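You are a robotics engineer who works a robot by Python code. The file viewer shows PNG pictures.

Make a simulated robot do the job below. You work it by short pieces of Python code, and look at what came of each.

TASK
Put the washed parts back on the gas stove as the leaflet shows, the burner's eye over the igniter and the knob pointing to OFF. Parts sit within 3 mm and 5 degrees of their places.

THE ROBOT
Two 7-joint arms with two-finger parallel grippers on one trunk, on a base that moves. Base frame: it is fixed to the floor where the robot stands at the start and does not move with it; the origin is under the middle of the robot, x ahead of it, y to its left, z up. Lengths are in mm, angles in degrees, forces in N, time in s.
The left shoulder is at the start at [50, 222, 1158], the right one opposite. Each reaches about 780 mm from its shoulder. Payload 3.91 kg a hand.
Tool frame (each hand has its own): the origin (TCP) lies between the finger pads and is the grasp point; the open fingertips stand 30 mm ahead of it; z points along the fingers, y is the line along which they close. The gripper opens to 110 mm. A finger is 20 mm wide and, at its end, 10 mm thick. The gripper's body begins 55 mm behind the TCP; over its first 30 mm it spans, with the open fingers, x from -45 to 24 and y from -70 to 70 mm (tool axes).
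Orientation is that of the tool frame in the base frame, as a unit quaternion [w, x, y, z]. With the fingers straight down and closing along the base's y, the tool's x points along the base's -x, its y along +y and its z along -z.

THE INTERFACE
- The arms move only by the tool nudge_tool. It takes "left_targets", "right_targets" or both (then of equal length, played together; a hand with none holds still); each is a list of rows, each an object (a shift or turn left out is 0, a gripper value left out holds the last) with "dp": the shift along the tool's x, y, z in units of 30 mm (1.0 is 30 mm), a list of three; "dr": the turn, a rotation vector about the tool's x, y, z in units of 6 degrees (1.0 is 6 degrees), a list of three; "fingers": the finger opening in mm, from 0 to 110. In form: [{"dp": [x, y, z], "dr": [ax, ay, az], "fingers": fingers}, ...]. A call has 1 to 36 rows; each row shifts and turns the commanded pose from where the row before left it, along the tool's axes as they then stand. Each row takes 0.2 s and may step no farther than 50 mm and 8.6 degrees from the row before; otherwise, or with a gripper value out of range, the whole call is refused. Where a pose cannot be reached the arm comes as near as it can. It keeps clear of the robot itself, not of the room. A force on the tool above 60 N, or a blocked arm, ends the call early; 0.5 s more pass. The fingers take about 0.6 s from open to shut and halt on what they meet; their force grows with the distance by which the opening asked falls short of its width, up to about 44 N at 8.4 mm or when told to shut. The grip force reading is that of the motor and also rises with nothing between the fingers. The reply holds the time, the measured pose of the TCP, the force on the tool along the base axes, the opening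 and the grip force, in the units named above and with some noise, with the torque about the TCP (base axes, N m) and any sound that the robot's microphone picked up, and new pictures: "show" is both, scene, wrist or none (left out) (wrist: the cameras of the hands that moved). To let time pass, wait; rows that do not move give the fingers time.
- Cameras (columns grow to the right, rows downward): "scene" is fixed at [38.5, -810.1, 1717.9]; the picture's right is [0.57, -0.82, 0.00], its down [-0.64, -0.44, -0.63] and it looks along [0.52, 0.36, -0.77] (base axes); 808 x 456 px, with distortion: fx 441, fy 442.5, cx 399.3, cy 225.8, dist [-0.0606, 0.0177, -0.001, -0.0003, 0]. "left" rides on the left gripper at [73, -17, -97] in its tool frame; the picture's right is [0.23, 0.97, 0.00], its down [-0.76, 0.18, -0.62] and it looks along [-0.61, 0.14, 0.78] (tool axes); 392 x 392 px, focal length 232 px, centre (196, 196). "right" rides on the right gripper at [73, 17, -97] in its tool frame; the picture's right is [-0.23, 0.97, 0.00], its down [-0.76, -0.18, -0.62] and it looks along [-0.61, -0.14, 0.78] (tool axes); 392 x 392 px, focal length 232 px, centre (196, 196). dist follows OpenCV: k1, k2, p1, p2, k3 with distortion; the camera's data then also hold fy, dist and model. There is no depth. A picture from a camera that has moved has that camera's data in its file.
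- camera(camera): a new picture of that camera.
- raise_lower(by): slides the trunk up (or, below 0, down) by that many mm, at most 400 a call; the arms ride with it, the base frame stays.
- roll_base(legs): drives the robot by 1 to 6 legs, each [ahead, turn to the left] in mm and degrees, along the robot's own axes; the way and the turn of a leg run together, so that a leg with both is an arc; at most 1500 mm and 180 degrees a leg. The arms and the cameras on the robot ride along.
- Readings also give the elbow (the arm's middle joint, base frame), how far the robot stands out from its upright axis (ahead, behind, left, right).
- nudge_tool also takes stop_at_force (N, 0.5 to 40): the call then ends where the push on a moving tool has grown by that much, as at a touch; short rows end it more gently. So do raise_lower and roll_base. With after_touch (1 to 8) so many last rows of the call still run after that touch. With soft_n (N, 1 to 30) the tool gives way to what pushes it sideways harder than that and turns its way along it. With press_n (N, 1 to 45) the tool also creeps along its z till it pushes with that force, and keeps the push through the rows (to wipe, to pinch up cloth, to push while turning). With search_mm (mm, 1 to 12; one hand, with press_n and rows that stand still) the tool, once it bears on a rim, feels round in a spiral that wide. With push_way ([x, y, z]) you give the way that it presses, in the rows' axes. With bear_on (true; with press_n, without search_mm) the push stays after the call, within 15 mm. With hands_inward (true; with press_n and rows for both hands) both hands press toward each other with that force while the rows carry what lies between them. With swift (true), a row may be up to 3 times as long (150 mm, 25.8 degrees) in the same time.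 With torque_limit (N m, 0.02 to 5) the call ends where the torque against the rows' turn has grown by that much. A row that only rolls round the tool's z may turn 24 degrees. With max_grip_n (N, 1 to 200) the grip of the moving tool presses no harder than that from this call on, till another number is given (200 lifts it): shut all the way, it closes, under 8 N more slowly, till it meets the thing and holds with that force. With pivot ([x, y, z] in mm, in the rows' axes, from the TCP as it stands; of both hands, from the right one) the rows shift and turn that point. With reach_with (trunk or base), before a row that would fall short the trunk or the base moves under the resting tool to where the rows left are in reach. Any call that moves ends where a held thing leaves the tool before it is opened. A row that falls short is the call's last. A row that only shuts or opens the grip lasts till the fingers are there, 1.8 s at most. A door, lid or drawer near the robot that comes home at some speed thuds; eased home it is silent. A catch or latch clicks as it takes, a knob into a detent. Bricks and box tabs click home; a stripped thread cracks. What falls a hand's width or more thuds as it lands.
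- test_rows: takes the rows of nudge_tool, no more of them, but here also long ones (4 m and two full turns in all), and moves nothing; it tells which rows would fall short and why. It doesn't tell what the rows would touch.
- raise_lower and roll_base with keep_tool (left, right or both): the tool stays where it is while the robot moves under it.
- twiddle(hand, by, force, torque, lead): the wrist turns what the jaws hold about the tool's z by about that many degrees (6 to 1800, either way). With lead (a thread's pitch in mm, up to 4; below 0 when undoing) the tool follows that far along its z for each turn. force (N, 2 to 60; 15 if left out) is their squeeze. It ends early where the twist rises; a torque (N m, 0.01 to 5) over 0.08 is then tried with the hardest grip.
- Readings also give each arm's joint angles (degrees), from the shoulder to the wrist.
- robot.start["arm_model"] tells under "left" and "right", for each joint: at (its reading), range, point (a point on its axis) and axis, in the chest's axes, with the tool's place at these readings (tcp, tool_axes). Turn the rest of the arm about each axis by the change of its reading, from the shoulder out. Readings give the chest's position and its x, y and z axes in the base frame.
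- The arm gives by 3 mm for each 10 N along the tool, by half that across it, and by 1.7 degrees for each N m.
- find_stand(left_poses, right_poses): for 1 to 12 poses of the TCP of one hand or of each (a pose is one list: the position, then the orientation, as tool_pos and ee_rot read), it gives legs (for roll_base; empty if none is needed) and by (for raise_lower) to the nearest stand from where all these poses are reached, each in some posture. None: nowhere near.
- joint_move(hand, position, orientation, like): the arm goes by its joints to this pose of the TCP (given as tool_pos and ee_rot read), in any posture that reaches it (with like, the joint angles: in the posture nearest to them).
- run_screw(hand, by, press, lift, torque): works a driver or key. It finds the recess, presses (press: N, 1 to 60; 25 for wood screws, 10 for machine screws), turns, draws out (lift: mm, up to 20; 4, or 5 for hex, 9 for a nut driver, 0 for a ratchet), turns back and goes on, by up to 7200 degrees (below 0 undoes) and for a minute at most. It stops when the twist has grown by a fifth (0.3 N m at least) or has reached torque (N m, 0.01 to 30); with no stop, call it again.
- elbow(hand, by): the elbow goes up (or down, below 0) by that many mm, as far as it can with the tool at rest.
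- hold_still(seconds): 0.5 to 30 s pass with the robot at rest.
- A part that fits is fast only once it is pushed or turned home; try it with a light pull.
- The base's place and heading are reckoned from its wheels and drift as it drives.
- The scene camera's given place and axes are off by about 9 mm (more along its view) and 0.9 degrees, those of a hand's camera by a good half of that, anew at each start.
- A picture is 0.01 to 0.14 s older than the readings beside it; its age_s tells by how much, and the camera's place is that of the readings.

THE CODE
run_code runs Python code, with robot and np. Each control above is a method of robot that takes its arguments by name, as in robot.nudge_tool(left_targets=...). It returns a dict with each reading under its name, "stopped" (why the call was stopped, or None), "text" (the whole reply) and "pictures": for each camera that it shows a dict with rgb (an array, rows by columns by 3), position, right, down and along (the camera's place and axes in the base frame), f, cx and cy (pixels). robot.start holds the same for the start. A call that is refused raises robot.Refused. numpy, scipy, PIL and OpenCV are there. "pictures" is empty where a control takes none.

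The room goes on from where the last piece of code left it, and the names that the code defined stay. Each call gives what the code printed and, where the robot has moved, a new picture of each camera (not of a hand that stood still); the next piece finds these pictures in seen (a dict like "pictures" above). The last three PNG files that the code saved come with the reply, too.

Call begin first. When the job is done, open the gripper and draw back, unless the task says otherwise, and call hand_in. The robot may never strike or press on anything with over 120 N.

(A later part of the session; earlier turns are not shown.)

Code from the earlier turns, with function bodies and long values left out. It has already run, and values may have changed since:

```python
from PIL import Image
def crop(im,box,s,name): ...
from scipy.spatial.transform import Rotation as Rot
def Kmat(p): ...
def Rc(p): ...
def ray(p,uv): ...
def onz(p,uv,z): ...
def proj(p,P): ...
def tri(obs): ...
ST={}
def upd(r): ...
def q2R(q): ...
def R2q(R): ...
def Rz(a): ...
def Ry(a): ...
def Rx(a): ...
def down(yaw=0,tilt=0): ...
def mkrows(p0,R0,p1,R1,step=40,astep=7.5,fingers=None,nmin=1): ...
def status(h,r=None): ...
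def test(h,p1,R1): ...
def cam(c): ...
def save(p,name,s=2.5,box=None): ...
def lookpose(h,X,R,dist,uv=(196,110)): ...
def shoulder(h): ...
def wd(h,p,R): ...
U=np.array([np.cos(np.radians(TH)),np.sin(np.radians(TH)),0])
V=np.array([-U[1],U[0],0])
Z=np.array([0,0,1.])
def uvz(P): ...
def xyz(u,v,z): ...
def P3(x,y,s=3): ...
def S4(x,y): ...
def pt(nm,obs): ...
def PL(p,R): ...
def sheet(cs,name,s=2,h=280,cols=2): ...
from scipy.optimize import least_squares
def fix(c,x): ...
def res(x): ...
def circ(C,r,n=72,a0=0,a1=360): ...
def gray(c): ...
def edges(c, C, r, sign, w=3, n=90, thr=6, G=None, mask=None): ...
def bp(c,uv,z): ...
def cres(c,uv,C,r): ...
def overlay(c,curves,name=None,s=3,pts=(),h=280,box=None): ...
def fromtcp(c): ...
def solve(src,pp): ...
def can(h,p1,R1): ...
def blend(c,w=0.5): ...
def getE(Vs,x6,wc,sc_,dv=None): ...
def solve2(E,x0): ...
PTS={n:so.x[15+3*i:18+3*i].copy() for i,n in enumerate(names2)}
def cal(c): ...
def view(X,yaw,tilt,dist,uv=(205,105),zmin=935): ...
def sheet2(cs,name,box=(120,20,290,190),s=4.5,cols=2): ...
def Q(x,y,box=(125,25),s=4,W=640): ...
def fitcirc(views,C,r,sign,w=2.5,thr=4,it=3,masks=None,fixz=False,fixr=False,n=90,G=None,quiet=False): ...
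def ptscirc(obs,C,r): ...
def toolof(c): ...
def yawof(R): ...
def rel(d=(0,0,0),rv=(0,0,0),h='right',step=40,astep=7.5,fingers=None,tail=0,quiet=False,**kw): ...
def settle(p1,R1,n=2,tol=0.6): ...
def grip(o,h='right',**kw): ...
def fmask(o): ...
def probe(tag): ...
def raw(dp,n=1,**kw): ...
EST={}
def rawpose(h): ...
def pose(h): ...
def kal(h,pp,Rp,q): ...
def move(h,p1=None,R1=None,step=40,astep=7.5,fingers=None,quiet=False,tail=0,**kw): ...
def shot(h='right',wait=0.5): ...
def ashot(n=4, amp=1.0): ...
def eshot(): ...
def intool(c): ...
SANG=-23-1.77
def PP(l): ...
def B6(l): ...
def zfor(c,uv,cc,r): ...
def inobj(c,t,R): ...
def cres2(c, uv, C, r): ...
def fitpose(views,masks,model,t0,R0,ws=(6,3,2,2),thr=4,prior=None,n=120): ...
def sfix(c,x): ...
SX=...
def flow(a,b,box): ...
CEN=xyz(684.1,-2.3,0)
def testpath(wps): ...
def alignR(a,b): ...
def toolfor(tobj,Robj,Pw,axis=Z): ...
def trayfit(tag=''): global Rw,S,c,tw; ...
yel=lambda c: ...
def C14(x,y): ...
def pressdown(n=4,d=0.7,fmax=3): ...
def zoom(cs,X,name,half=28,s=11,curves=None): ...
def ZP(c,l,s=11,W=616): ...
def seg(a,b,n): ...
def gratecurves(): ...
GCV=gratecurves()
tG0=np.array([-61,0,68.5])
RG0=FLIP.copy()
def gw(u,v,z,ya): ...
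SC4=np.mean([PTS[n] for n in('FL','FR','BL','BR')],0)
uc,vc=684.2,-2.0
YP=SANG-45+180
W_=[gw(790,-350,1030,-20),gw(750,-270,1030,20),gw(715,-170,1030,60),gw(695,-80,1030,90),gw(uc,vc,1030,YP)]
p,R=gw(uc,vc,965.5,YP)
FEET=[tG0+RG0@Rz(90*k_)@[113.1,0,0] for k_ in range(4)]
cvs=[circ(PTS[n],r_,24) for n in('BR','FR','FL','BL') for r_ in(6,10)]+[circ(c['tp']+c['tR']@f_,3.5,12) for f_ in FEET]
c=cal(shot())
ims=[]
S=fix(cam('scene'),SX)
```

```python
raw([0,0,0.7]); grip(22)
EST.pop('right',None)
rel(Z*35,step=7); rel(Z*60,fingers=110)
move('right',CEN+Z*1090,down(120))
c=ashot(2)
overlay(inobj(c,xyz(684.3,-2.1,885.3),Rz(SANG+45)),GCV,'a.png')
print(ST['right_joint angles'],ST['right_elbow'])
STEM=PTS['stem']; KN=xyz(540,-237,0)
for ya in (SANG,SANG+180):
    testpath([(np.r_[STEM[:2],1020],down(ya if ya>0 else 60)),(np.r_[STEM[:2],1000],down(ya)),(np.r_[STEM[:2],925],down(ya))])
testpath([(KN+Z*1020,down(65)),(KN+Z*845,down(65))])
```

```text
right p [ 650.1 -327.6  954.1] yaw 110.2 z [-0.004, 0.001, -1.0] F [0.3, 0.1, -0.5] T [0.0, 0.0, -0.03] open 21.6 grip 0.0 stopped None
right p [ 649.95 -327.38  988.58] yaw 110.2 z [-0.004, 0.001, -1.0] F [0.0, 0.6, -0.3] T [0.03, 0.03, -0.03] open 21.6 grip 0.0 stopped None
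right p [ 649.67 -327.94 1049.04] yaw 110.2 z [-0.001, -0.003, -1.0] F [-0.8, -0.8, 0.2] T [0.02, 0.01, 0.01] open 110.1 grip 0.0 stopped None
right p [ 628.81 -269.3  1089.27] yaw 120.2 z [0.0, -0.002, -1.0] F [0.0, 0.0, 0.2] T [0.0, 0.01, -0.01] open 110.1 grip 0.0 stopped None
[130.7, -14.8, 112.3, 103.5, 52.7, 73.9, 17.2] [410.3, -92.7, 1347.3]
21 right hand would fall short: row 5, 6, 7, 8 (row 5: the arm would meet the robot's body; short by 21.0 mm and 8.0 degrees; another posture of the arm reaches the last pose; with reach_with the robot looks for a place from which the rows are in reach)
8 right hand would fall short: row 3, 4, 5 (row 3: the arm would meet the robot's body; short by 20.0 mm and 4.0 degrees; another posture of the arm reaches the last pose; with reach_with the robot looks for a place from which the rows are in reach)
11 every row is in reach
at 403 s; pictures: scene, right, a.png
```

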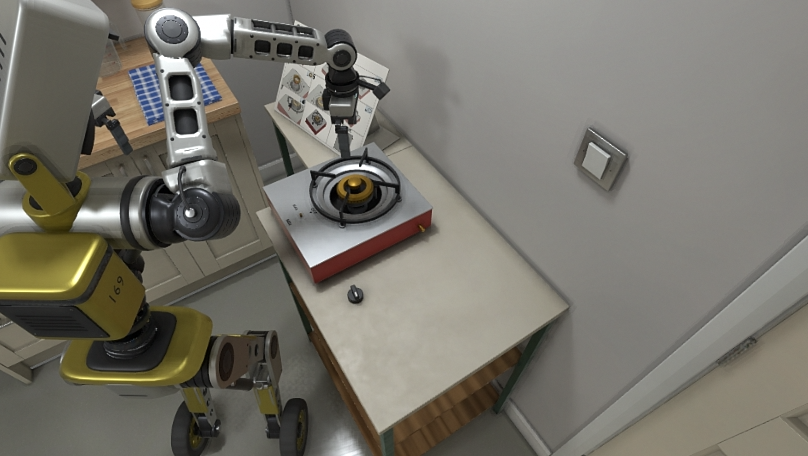

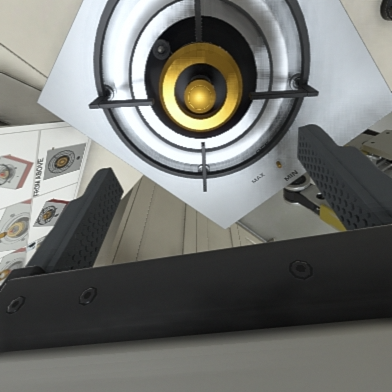

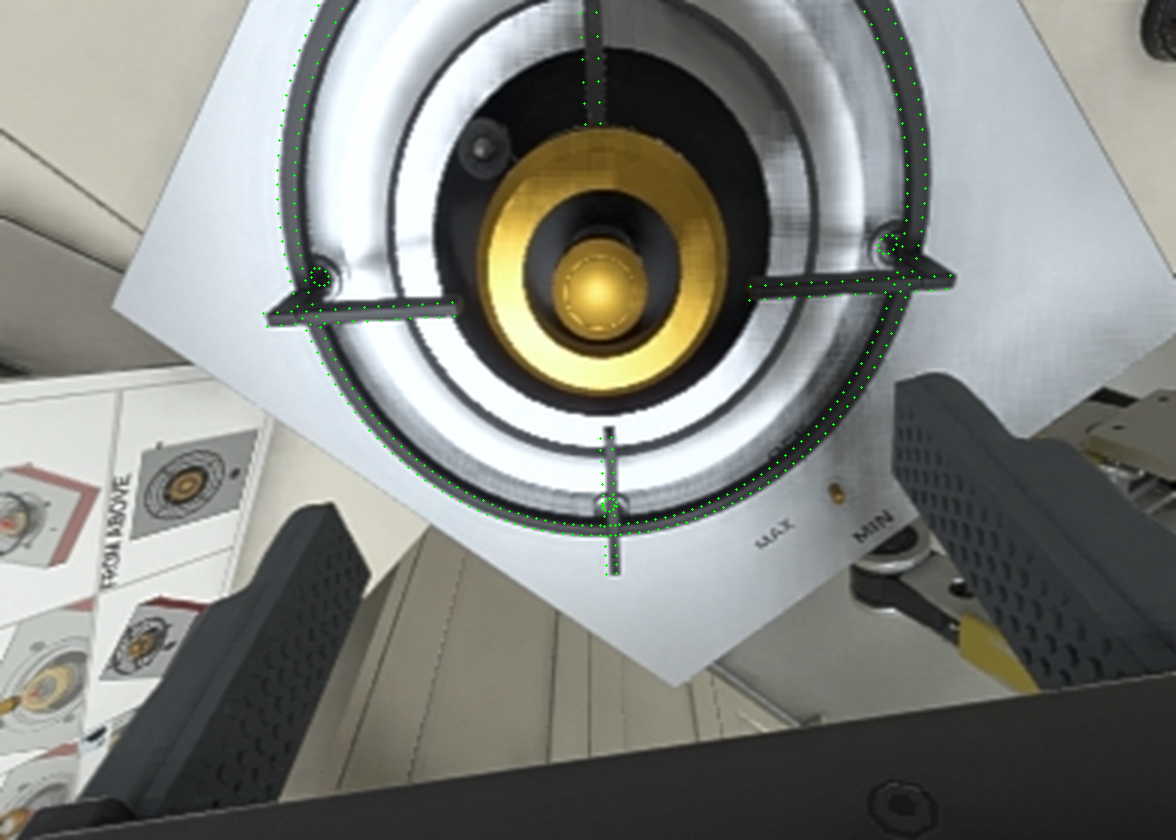

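```python
p1=xyz(640,-330,1090)
move('right',p1,down(65))
print(ST['right_joint angles'],ST['right_elbow'])
try:
    r=upd(robot.joint_move(hand='right',position=[float(v) for v in p1],orientation=R2q(down(65)),like=[110,110,-80,110,-70,90,100]));print(r['text'])
except robot.Refused as e: print('refused',e)
EST.pop('right',None)
```

```text
right p [ 461.05 -555.98 1089.34] yaw 64.9 z [0.001, 0.005, -1.0] F [-0.1, 0.0, 0.4] T [0.0, 0.0, 0.01] open 110.1 grip 0.0 stopped None
[140.6, 22.5, 78.0, 107.7, 47.2, 69.0, 21.2] [465.1, -283.1, 1372.8]
refused it found no way there; nothing moved
at 405 s; pictures: scene, right
```

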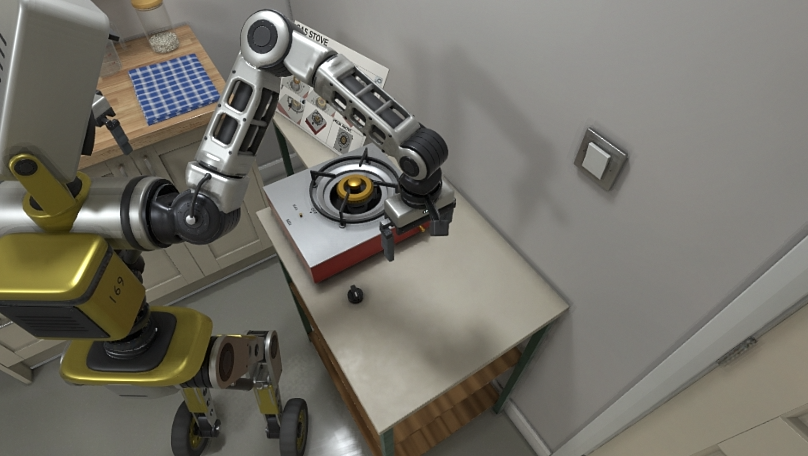

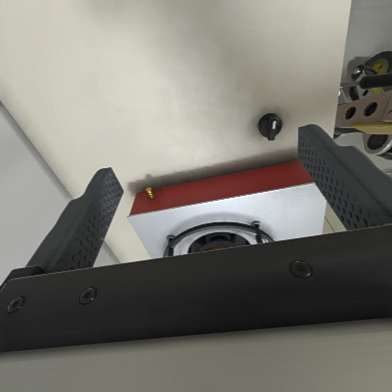

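```python
AM=robot.start['arm_model']['right']
def fk(q,chest=None):
    cp,cA=chest or (np.array(ST['chest position']),np.array(ST['chest axes']).T)
    R=np.eye(3);t=np.zeros(3);el=None
    for i in range(7):
        a=np.array(AM['axis'][i]);a/=np.linalg.norm(a);P=np.array(AM['point'][i]);Ri=Rot.from_rotvec(a*np.radians(q[i]-AM['at'][i])).as_matrix()
        if i==3: el=R@P+t
        t=R@(P-Ri@P)+t;R=R@Ri
    return cp+cA@(R@np.array(AM['tcp'])+t),cA@R@np.array(AM['tool_axes']).T,cp+cA@el
print(fk(ST['right_joint angles'])[0],ST['right_tool_pos'])
RG=np.array(AM['range'])
def ik(p,R,q0,chest=None):
    def rs(q):
        a,b,_=fk(q,chest); return np.r_[a-p,Rot.from_matrix(b@R.T).as_rotvec(degrees=True)*3,(q-q0)*0.01]
    o=least_squares(rs,np.clip(q0,RG[:,0]+1,RG[:,1]-1),bounds=(RG[:,0],RG[:,1])); return o.x,np.linalg.norm(o.fun[:6])
for nm,p,ya in (('here',p1,65),('stem',np.r_[STEM[:2],930],-25),('stem hi',np.r_[STEM[:2],1020],-25),('stem',np.r_[STEM[:2],930],155),('knob',KN+Z*850,-115),('knob',KN+Z*850,65),('mid',xyz(650,-100,1070),65)):
    best=[]
    for j7 in (-120,0,120):
        q,e=ik(p,down(ya),np.array([110,70,-80,115,-70,90,j7.__float__()])); best.append((e,q))
    e,q=min(best,key=lambda b:b[0]);print(nm,ya,q.round(0),round(e,1),uvz(fk(q)[2]))
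```

```text
[ 460.21 -555.29 1088.9 ] [461.1, -556.1, 1089.3]
here 65 [ 94. 137. -67. 108. -84. 115. 120.] 0.0 [ 400.83 -434.49 1156.53]
stem -25 [  90.   86. -101.  138.  -98.   83.  -69.] 0.0 [ 603.43 -274.42 1158.88]
stem hi -25 [101.  86. -90. 138. -81.  97. -69.] 0.0 [ 603.29 -274.47 1171.18]
stem 155 [  90.   86. -100.  138.  -98.   83.  111.] 0.0 [ 603.39 -274.49 1158.75]
knob -115 [  79.  138. -119.  136. -112.   59.  -30.] 0.0 [ 395.07 -434.15 1193.32]
knob 65 [  89.  142. -121.  136. -114.   68.  146.] 0.0 [ 370.72 -439.65 1156.72]
mid 65 [103. 103. -80. 119. -82. 111. 165.] 0.0 [ 550.77 -349.77 1154.64]
at 405 s; pictures: none, as the robot has not moved
```

```python
p1=xyz(730,-545,1040);R1=down(-25);print(wd('right',p1,R1))
if can('right',p1,R1):
    move('right',p1,R1); print(ST['right_joint angles'],ST['right_elbow'])
    for j7 in (-150,160):
        q,e=ik(p1,R1,np.array([100,110,-80,30,-80,100,float(j7)]));print(q.round(0),e)
        if e<1:
            try:
                r=upd(robot.joint_move(hand='right',position=[float(v) for v in p1],orientation=R2q(R1),like=[float(v) for v in q]));print(r['text']);break
            except robot.Refused as ex: print('refused',ex)
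EST.pop('right',None)
```

```text
566.9293624256125
right p [ 459.38 -784.04 1040.48] yaw -25.1 z [-0.006, -0.001, -1.0] F [0.7, 0.5, 0.3] T [-0.03, -0.01, 0.0] open 110.1 grip 0.0 stopped None
[147.3, 75.7, 46.9, 39.6, 71.7, 90.9, 117.3] [425.8, -501.0, 1220.9]
[  76.  133.  -82.   68.  -90.   86. -172.] 60.603188623992274
[ 80. 120. -75.  38. -92.  98. 156.] 0.0008339833077082948
time_s: 415.2
left_tool_pos: [303.1, 177.6, 1101.6]
left_ee_rot: [-0.001, -0.114, 0.993, 0.0]
left_ft_force: [0.2, 0.0, -0.6]
left_ft_torque: [0.02, 0.01, 0.03]
left_opening: 110.0
left_grip_force: 0.0
left_joint angles: [109.2, 40.2, -83.5, 120.3, -67.6, 98.4, -117.2]
left_elbow: [103.8, 380.4, 1242.5]
right_tool_pos: [458.2, -786.5, 1039.8]
right_ee_rot: [0.0, 0.218, 0.976, 0.0]
right_ft_force: [0.3, -0.2, -0.7]
right_ft_torque: [-0.03, 0.0, 0.01]
right_opening: 110.1
right_grip_force: 0.1
right_joint angles: [75.9, 120.8, -77.1, 37.6, -86.1, 96.1, 155.9]
right_elbow: [285.3, -555.5, 1198.3]
trunk travel left (down, up): [-405.0, 77.0]
robot x, y, heading: [89.9, -108.3, 32.8]
stands out: [379.0, 293.0, 460.0, 824.0]
chest position: [90.3, -103.6, 1160.2]
chest axes: [[0.8399, 0.5427, 0.0], [-0.5427, 0.8399, 0.0], [0.0, 0.0, 1.0]]
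at 415 s; pictures: scene, right
```

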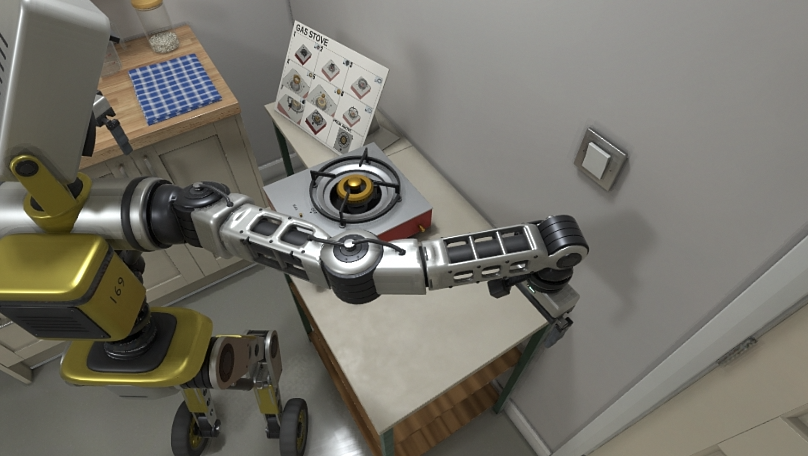

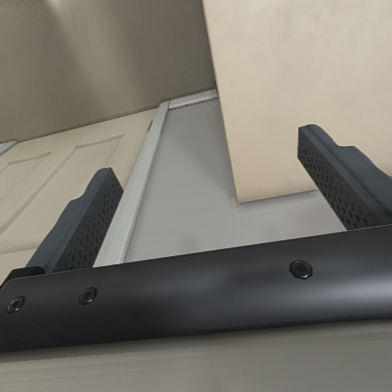

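```python
W_=[(xyz(680,-380,1040),down(50)),(xyz(600,-270,1000),down(110)),(KN+Z*960,down(150))]
testpath(W_)
for p,R in W_: move('right',p,R); print(ST['right_joint angles'],uvz(ST['right_elbow']))
NV=[ashot(4)]
for p,R in ((KN+Z*945+V*-10,down(245)),(KN+xyz(60,0,925),down(155,-30))):
    if can('right',p,R): move('right',p,R);NV.append(ashot(4));print(ST['right_joint angles'],uvz(ST['right_elbow']))
zoom(NV,KN+Z*820,'a.png',half=38,s=8)
```

```text
22 right hand would fall short: row 20, 21 (row 20: joint 2 at its end (1 is at the shoulder); short by 5.0 mm and 3.0 degrees; another posture of the arm reaches the last pose; with reach_with the robot looks for a place from which the rows are in reach)
right p [ 477.68 -616.71 1038.88] yaw 50.1 z [0.003, 0.003, -1.0] F [0.7, -0.3, 0.1] T [0.04, 0.05, -0.02] open 110.1 grip 0.0 stopped None
[83.8, 137.4, -77.2, 95.0, -84.5, 98.1, 121.4] [ 397.48 -433.23 1185.3 ]
right p [ 447.87 -482.02  999.64] yaw 110.2 z [0.001, -0.007, -1.0] F [0.9, 1.0, 1.0] T [0.01, -0.03, -0.02] open 110.1 grip 0.1 stopped None
[88.5, 143.3, -83.1, 128.0, -85.8, 94.0, 87.6] [ 370.28 -441.85 1169.9 ]
  >> right hand out of reach, approached as far as the arm can: row 4 (row 4: joint 2 at its end (1 is at the shoulder); short by 7.0 mm and 3.0 degrees)
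right p [ 423.7 -451.2  978.1] yaw 133.3 z [-0.002, -0.004, -1.0] F [-0.6, -0.2, 0.0] T [-0.01, -0.01, 0.0] open 110.1 grip 0.1 stopped None
[100.4, 146.6, -89.1, 136.7, -91.4, 100.9, 69.3] [ 351.17 -439.31 1111.5 ]
right hand would fall short: row 2, 4, 7 (row 2: joint 2 at its end (1 is at the shoulder); short by 4.0 mm and 8.0 degrees; another posture of the arm reaches the last pose; with reach_with the robot looks for a place from which the rows are in reach)
right p [ 458.8  -452.18  923.96] yaw 155.2 z [-0.455, 0.215, -0.864] F [-0.1, -0.3, -0.4] T [0.0, -0.01, 0.02] open 110.1 grip 0.1 stopped None
[88.9, 122.5, -103.2, 107.1, -73.3, 98.8, 41.8] [ 469.83 -410.45 1156.8 ]
at 427 s; pictures: scene, right, a.png
```

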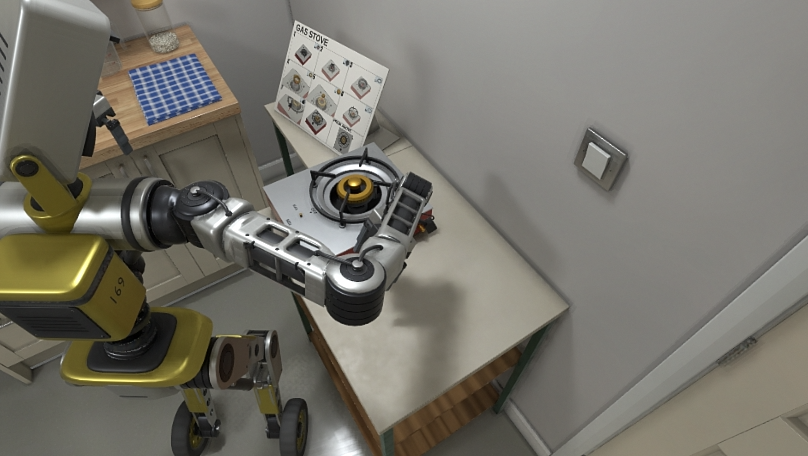

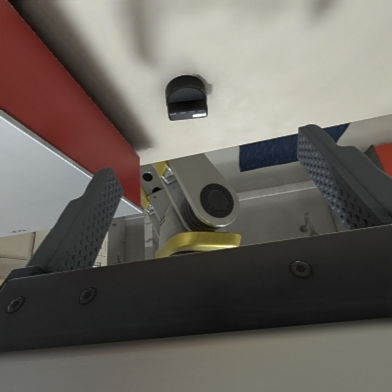

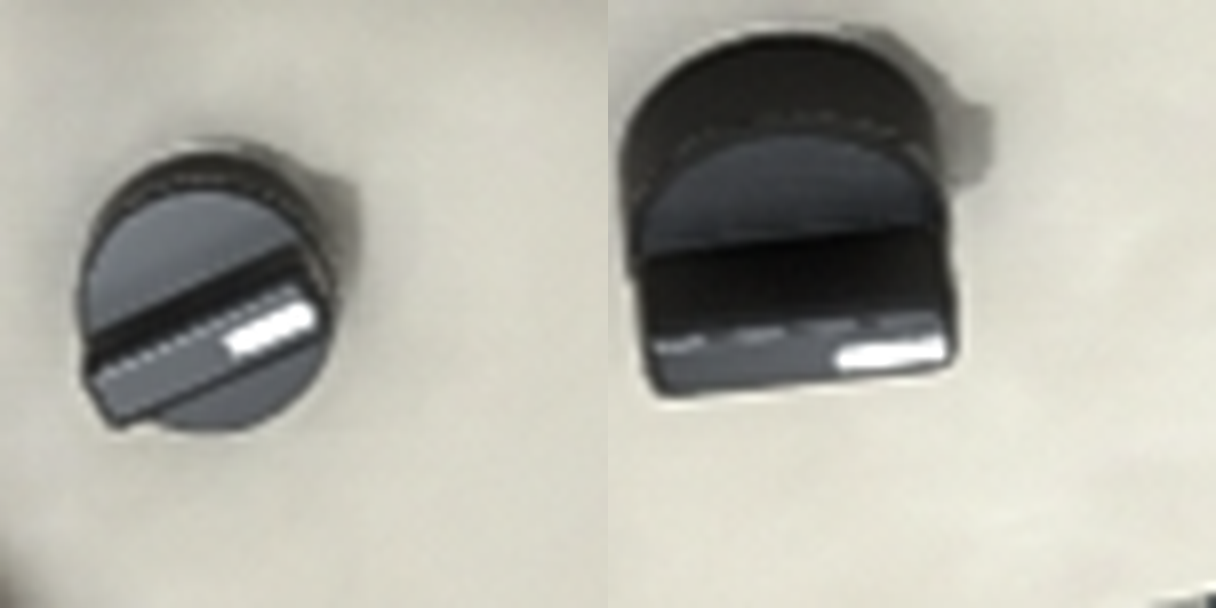

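```python
NV_old=NV
if can('right',xyz(640,-250,1050),down(155)): move('right',xyz(640,-250,1050),down(155))
EST.pop('left',None);p,R=pose('left'); 
pl=np.array([90,-104,0])+Rz(32.8)@[300,260,1110]
if can('left',pl,down(30)): move('left',pl,down(30))
print(uvz(ST['left_elbow']),uvz(ST['left_tool_pos']))
r=upd(robot.roll_base(legs=[[0,-40]]));print(r['text']);EST.clear()
```

```text
right p [ 492.35 -480.12 1048.83] yaw 155.0 z [-0.005, -0.001, -1.0] F [0.1, 0.5, 0.0] T [-0.04, -0.03, -0.04] open 110.1 grip 0.1 stopped None
left p [ 201.22  276.84 1110.25] yaw 30.2 z [0.005, -0.0, -1.0] F [-0.2, 0.8, -0.1] T [0.02, -0.01, 0.0] open 110.0 grip 0.1 stopped None
[-196.51  350.59 1203.1 ] [  77.05  333.41 1110.3 ]
time_s: 432.7
left_tool_pos: [420.0, 118.5, 1108.9]
left_ee_rot: [0.001, 0.082, 0.997, 0.0]
left_ft_force: [-0.1, -0.4, -0.3]
left_ft_torque: [-0.02, 0.03, -0.02]
left_opening: 110.0
left_grip_force: 0.2
left_joint angles: [111.4, 69.5, -80.4, 128.4, -64.9, 107.8, -119.1]
left_elbow: [311.7, 369.6, 1205.6]
right_tool_pos: [158.6, -650.5, 1048.8]
right_ee_rot: [-0.001, 0.845, -0.534, -0.003]
right_ft_force: [-0.2, 0.2, 0.4]
right_ft_torque: [0.01, 0.06, -0.01]
right_opening: 110.1
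right_grip_force: 0.1
right_joint angles: [81.9, 133.4, -70.6, 118.3, -78.4, 99.5, 44.6]
right_elbow: [-101.0, -534.5, 1187.4]
trunk travel left (down, up): [-398.0, 85.0]
robot x, y, heading: [88.6, -108.1, -7.0]
stands out: [346.0, 293.0, 557.0, 631.0]
chest position: [89.6, -103.7, 1155.9]
chest axes: [[0.9929, -0.1186, 0.0], [0.1186, 0.9929, 0.0], [0.0, 0.0, 1.0]]
at 433 s; pictures: scene, right, left
```

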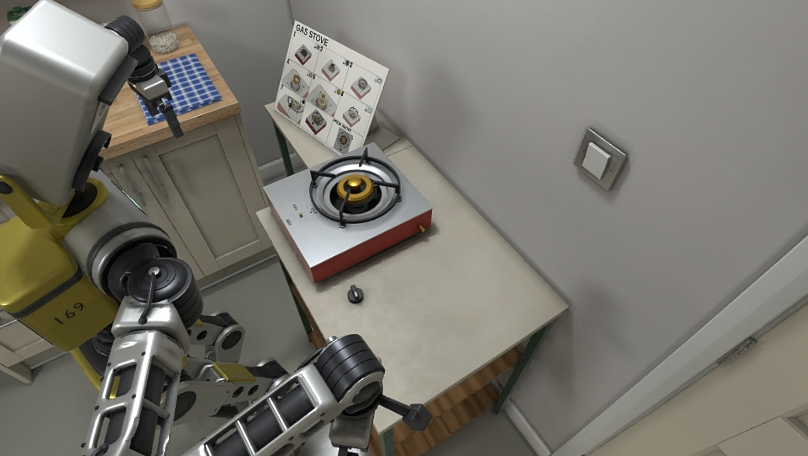

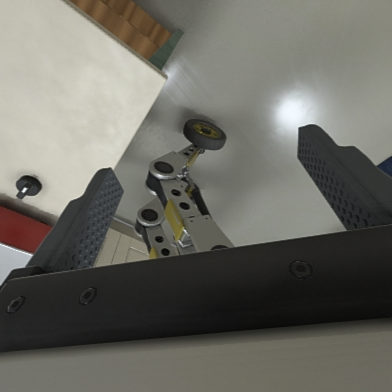

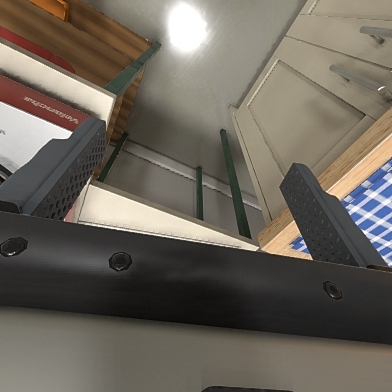

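```python
s0=np.r_[STEM[:2],0]
W_=[(xyz(560,-300,1040),down(155)),(s0+Z*1000,down(180)),(s0+Z*965,down(155))]
testpath(W_)
for p,R in W_: move('right',p,R,fingers=70)
print(ST['right_joint angles'],uvz(ST['right_elbow']))
SV=[ashot(4)]
for p,R in ((s0+Z*955,down(245)),(s0+Z*945+U*-10,down(335)),(s0+Z*940+U*-35,down(335,-25))):
    if can('right',p,R): move('right',p,R);SV.append(ashot(4));print(ST['right_joint angles'],uvz(ST['right_elbow']))
zoom(SV,STEM-Z*5,'a.png',half=22,s=14)
```

```text
16 every row is in reach
right p [ 399.51 -493.04 1039.53] yaw 155.2 z [-0.004, 0.001, -1.0] F [0.3, 0.0, 0.3] T [-0.03, 0.01, -0.02] open 70.0 grip 0.0 stopped None
right p [ 489.22 -204.29 1000.82] yaw 179.8 z [0.005, -0.002, -1.0] F [0.1, 0.1, -0.1] T [0.0, -0.03, -0.02] open 70.0 grip 0.0 stopped None
right p [ 489.21 -207.15  964.81] yaw 155.0 z [0.001, 0.002, -1.0] F [-0.8, 0.0, 0.3] T [-0.05, 0.01, 0.03] open 70.0 grip 0.0 stopped None
[82.2, 25.2, -81.7, 103.2, -95.8, 96.3, 95.4] [ 527.91 -288.03 1125.7 ]
right p [ 488.38 -205.81  955.  ] yaw -115.1 z [-0.001, -0.002, -1.0] F [0.0, 1.2, 0.8] T [-0.01, -0.01, -0.02] open 70.0 grip 0.1 stopped None
[83.2, 24.9, -84.5, 102.6, -95.5, 94.0, 5.5] [ 526.74 -286.57 1131.  ]
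right p [ 480.46 -202.42  944.91] yaw -24.8 z [0.002, 0.001, -1.0] F [0.2, -1.1, -0.2] T [-0.01, -0.03, 0.01] open 70.0 grip 0.1 stopped None
[83.9, 25.2, -87.5, 104.7, -95.6, 91.2, -82.5] [ 526.89 -287.16 1132.  ]
right p [ 457.74 -191.7   941.32] yaw -24.9 z [0.381, -0.176, -0.908] F [0.4, -0.9, 0.4] T [0.0, 0.02, -0.02] open 70.0 grip 0.1 stopped None
[87.1, 20.2, -96.9, 120.5, -118.0, 96.5, -61.3] [ 531.1  -259.73 1144.1 ]
at 454 s; pictures: scene, right, a.png
```

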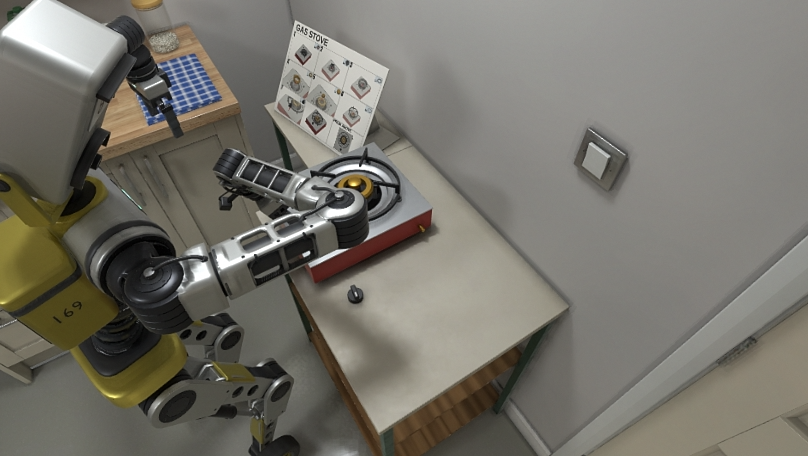

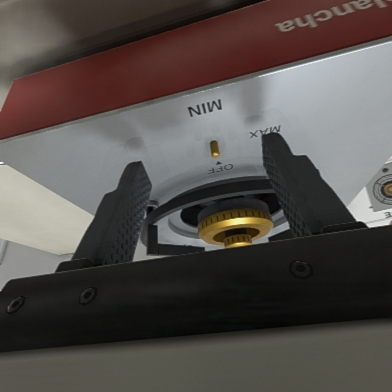

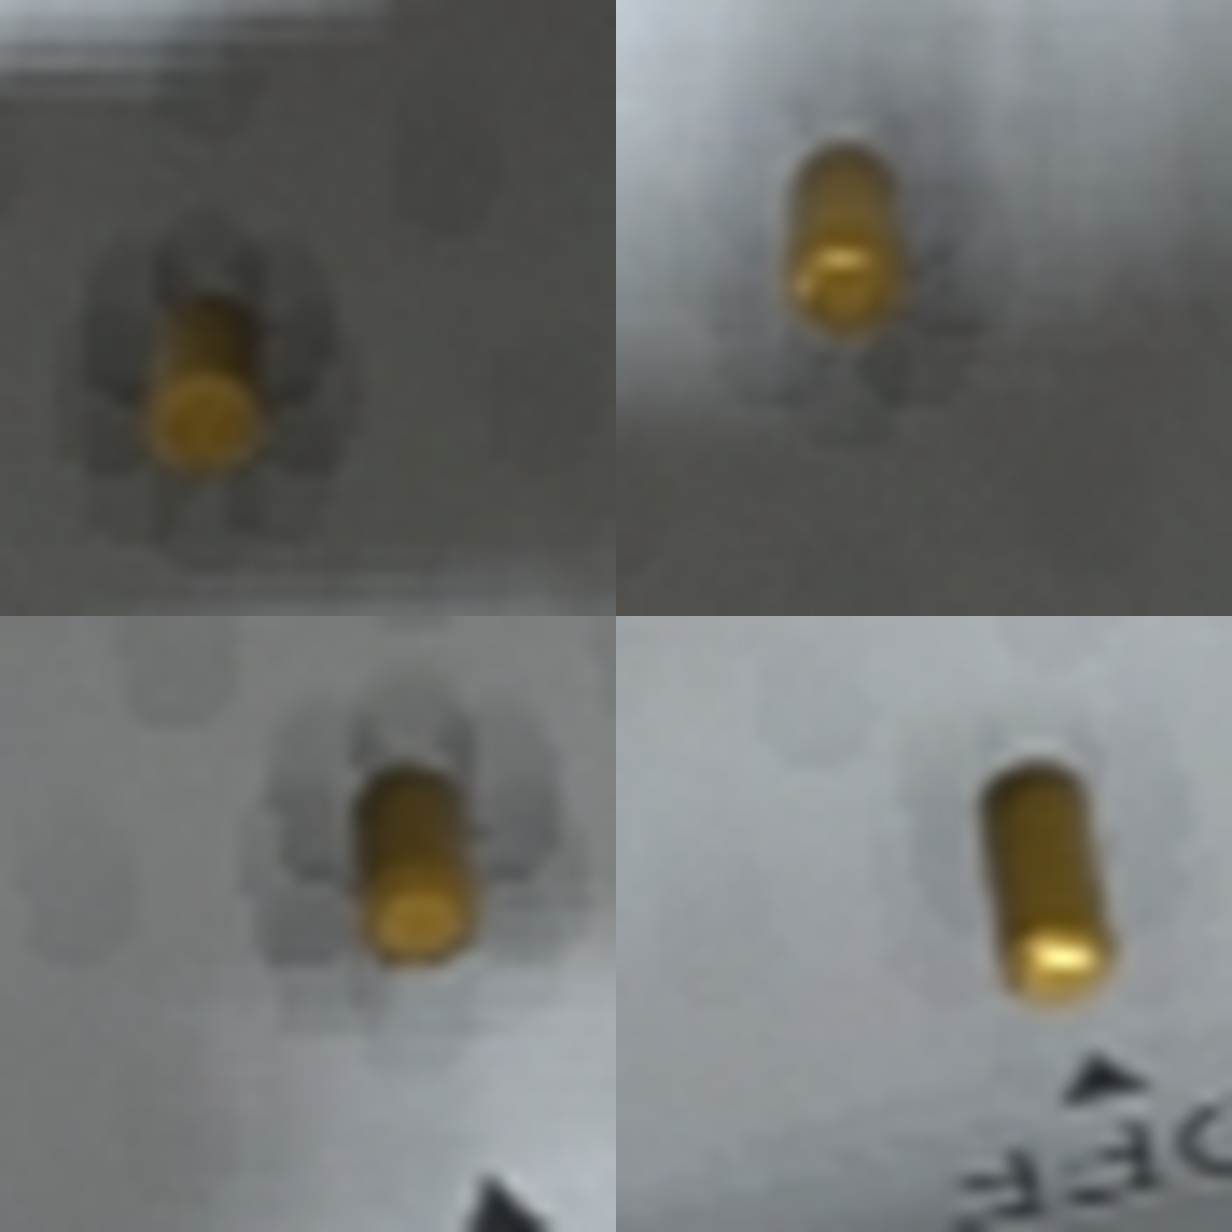

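```python
z14=lambda c,x,y:ZP(c,[(x,y)],s=14)[0]
ST1=pt('stem top',[(SV[0],z14(SV[0],205,428)),(SV[1],z14(SV[1],843,288)),(SV[2],z14(SV[2],418,922)),(SV[3],z14(SV[3],1060,968))])
ST0=pt('stem base',[(SV[0],z14(SV[0],210,345)),(SV[1],z14(SV[1],845,192)),(SV[2],z14(SV[2],410,812)),(SV[3],z14(SV[3],1033,798))])
for c_,q in zip(SV,[(205,428),(843,288),(418,922),(1060,968)]): print(uvz(bp(c_,np.array([z14(c_,*q)]),ST1[2])[0][0]))
sheet(SV[:2],'a.png',3,cols=1);sheet(SV[2:],'b.png',3,cols=1)
```

```text
stem top [ 489.28 -198.69  897.71] [528.01   8.28 897.71] [1.1, 1.5, 0.4, 0.6]
stem base [ 489.3  -198.54  886.61] [527.98   8.43 886.61] [0.8, 1.0, 0.2, 0.4]
[528.76   8.73 897.71]
[527.31   7.52 897.71]
[528.23   8.07 897.71]
[527.58   8.66 897.71]
at 454 s; pictures: a.png, b.png
```

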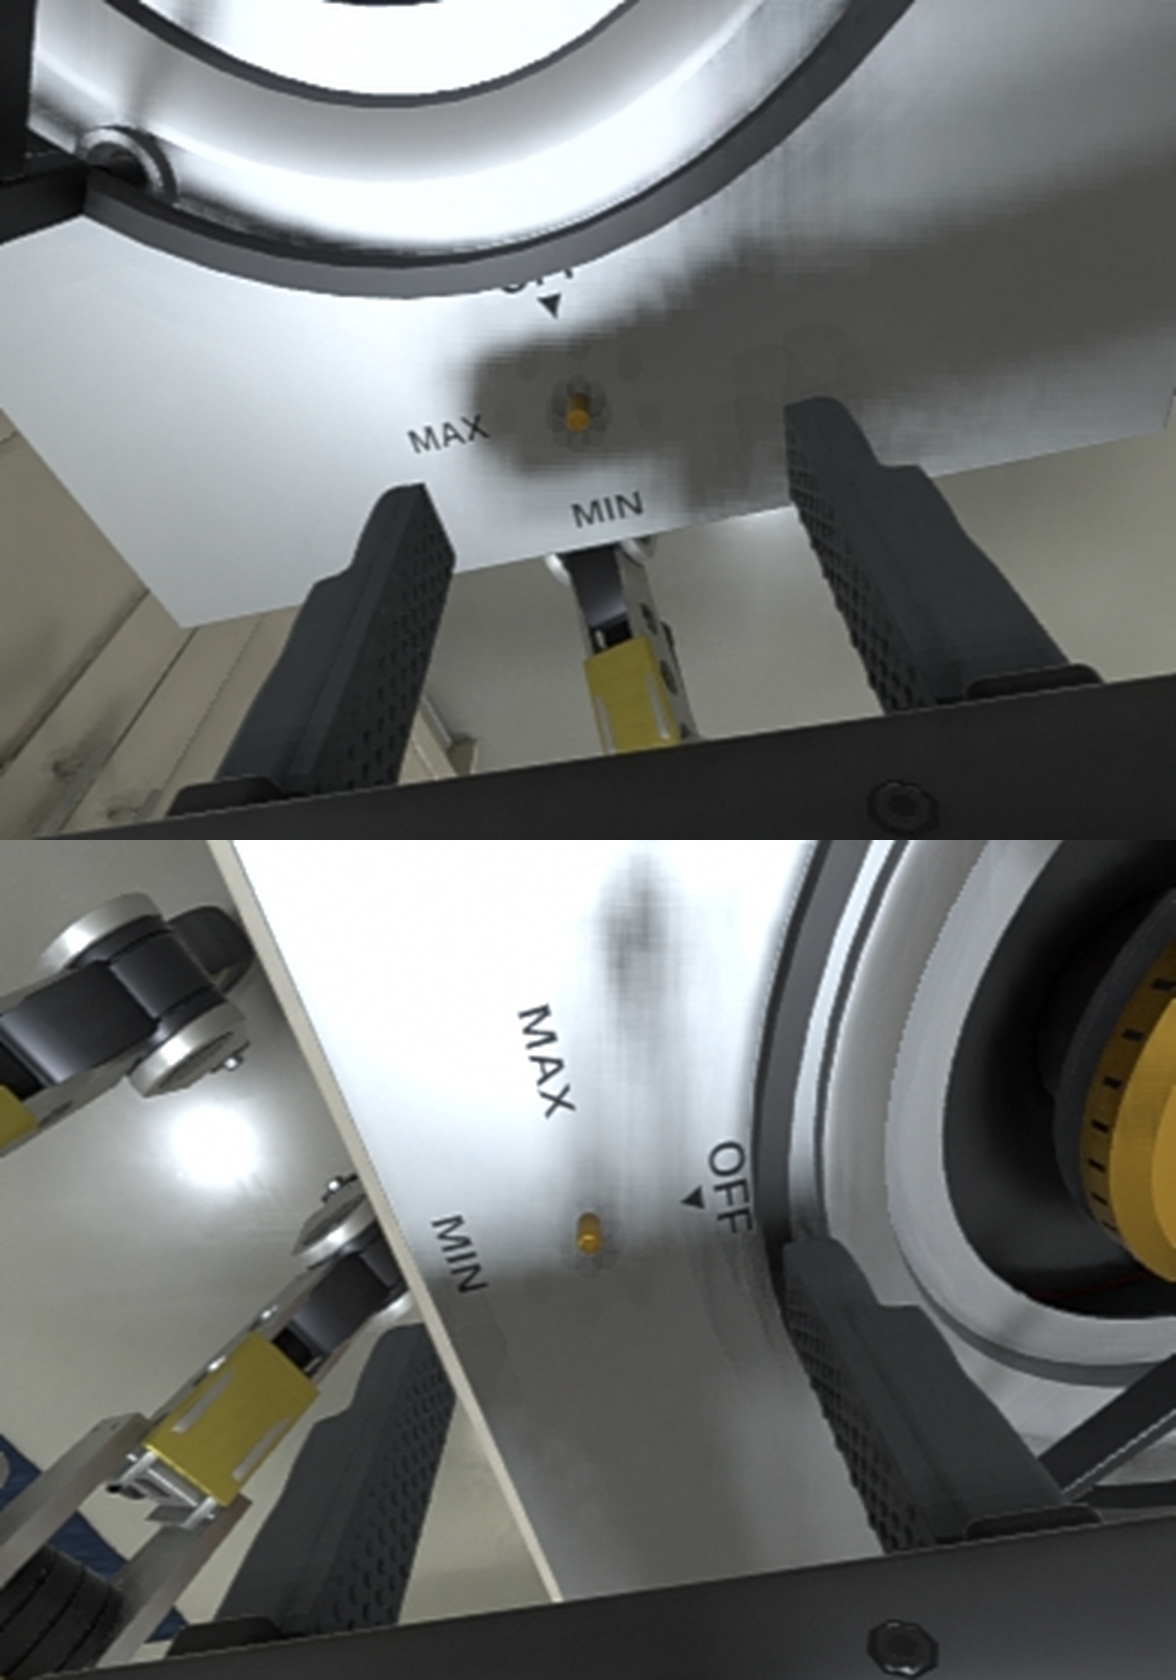

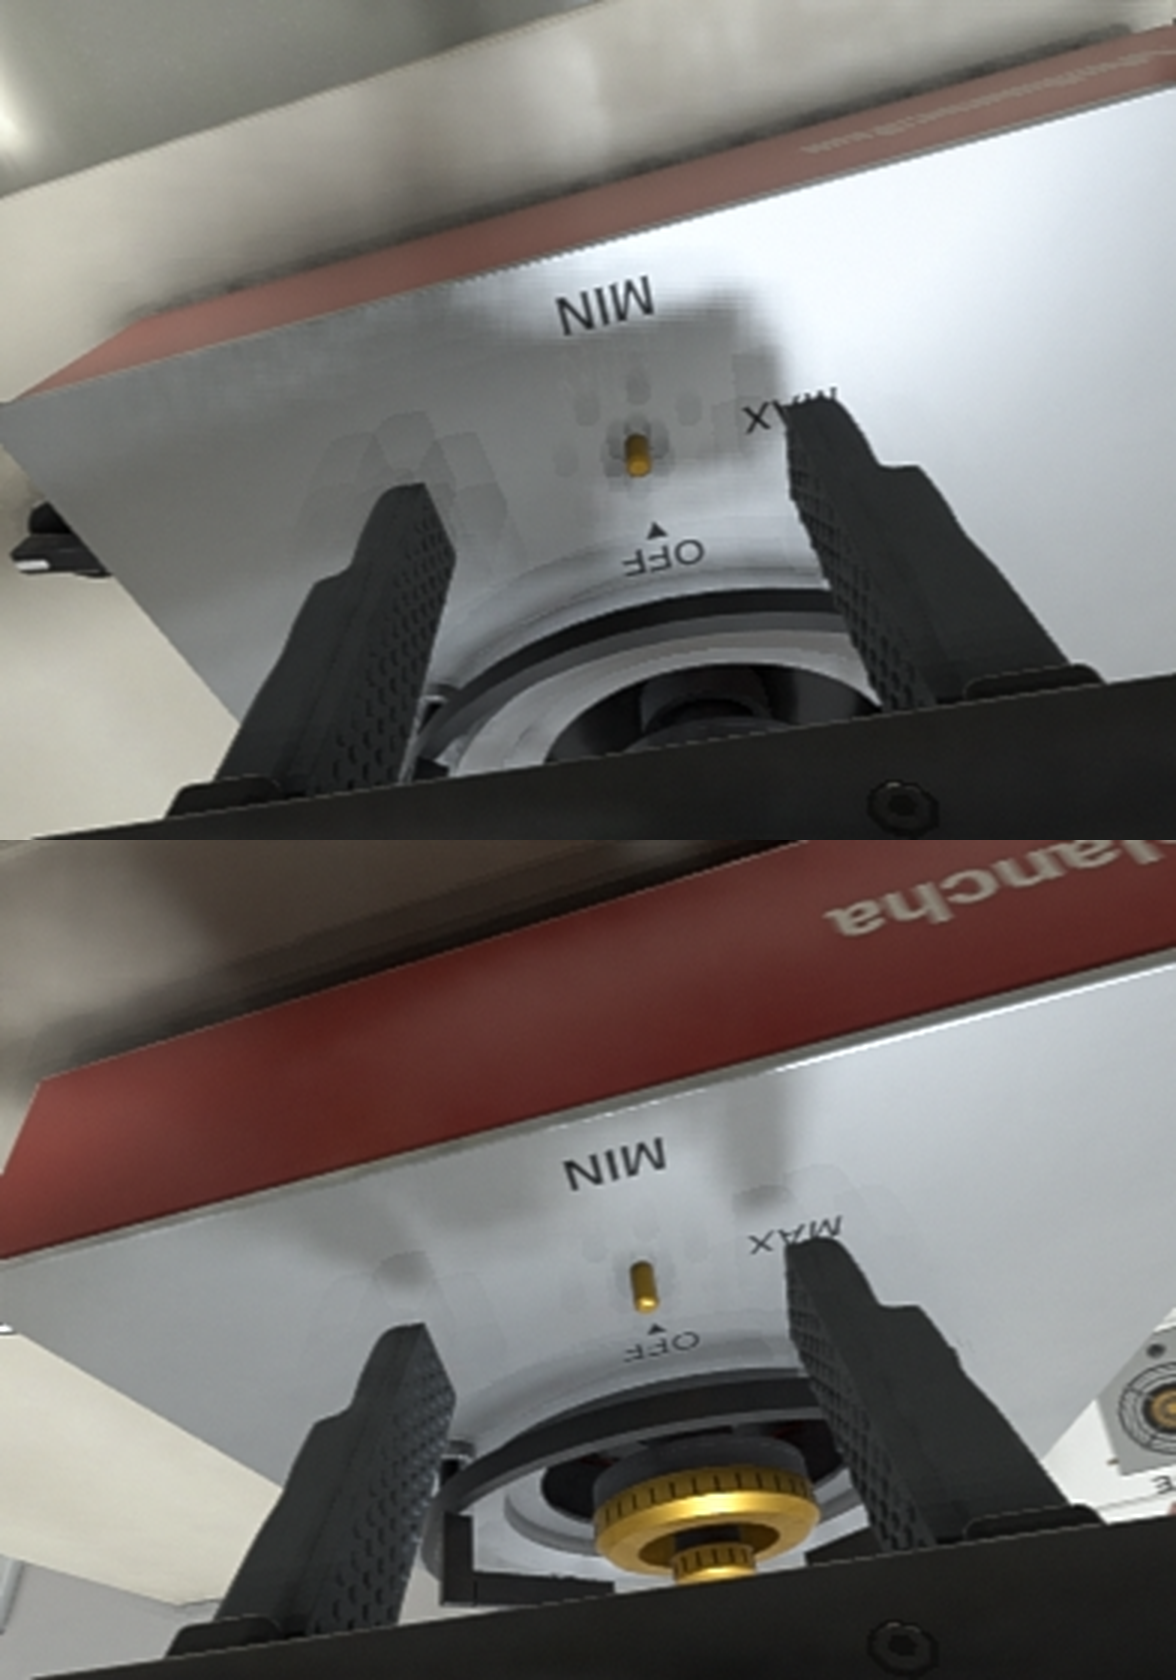

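```python
TRI=pt('tri',[(SV[0],P3(551,303)),(SV[1],P3(696,357)),(SV[2],P3(656,532)),(SV[3],P3(656,490))])
print('to OFF',np.degrees(np.arctan2(*(TRI-ST1)[1::-1])),np.linalg.norm((TRI-ST1)[:2]))
for c_,l in ((SV[0],[(180,627),(1165,425)]),(SV[2],[(2,404),(1174,88)])):
    P_=bp(c_,np.array(PP(l)),885.5)[0]; d=P_[1]-P_[0]; print(np.degrees(np.arctan2(d[1],d[0]))%180-90,uvz(P_[0]),uvz(P_[1]))
move('right',s0+Z*1010+U*-20,down(300))
KN2=xyz(540,-231,0)
W_=[(KN2+Z*1010,down(250)),(KN2+Z*925,down(245))]
testpath(W_+[(KN2+Z*848,down(245))])
for p,R in W_: move('right',p,R,fingers=50)
NV=[ashot(4)]
for p,R in ((KN2+Z*915+U*5,down(155)),(KN2+Z*895+U*45,down(155,-30)),(KN2+Z*900,down(70))):
    if can('right',p,R): move('right',p,R);NV.append(ashot(4));print(ST['right_joint angles'],uvz(ST['right_elbow']))
zoom(NV,KN2+Z*820,'a.png',half=38,s=8)
```

```text
tri [ 513.04 -209.18  886.78] [553.99   7.91 886.78] [1.0, 1.0, 0.3, 0.3]
to OFF -23.830174932356087 25.98090136947821
-23.826798453505447 [486.66 158.5  885.5 ] [ 482.36 -139.47  885.5 ]
-24.149805814086747 [ 480.64 -131.87  885.5 ] [485.61 115.65 885.5 ]
right p [ 469.88 -197.42 1010.74] yaw -60.0 z [0.002, -0.003, -1.0] F [-0.3, -1.0, 0.0] T [-0.01, -0.01, -0.03] open 70.0 grip 0.1 stopped None
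10 every row is in reach
right p [ 405.79 -423.88 1010.73] yaw -110.3 z [0.002, 0.001, -1.0] F [0.5, 1.0, 1.3] T [0.01, -0.02, 0.01] open 50.0 grip 0.0 stopped None
right p [ 407.92 -423.18  923.27] yaw -114.9 z [-0.0, -0.004, -1.0] F [0.0, 0.5, -0.5] T [0.01, -0.01, 0.01] open 50.0 grip 0.2 stopped None
right p [ 411.57 -425.34  916.19] yaw 154.9 z [-0.003, 0.002, -1.0] F [-0.3, 0.3, 0.2] T [0.04, 0.02, -0.02] open 50.0 grip 0.1 stopped None
[73.0, 70.4, -80.9, 122.4, -98.4, 87.1, 69.7] [ 415.51 -491.08 1123.4 ]
right p [ 448.16 -441.15  895.  ] yaw 155.1 z [-0.454, 0.211, -0.866] F [-0.3, 0.1, -0.4] T [0.0, -0.03, 0.01] open 50.0 grip 0.1 stopped None
[71.8, 54.3, -81.5, 85.5, -77.5, 102.5, 50.3] [ 471.83 -430.03 1099.1 ]
right p [ 407.76 -423.95  900.87] yaw 69.8 z [-0.001, 0.004, -1.0] F [-0.2, -0.2, 0.1] T [0.01, 0.0, 0.01] open 50.0 grip 0.1 stopped None
[68.6, 70.4, -80.4, 122.6, -101.5, 84.7, 155.4] [ 416.91 -494.62 1120.8 ]
at 475 s; pictures: scene, right, a.png
```

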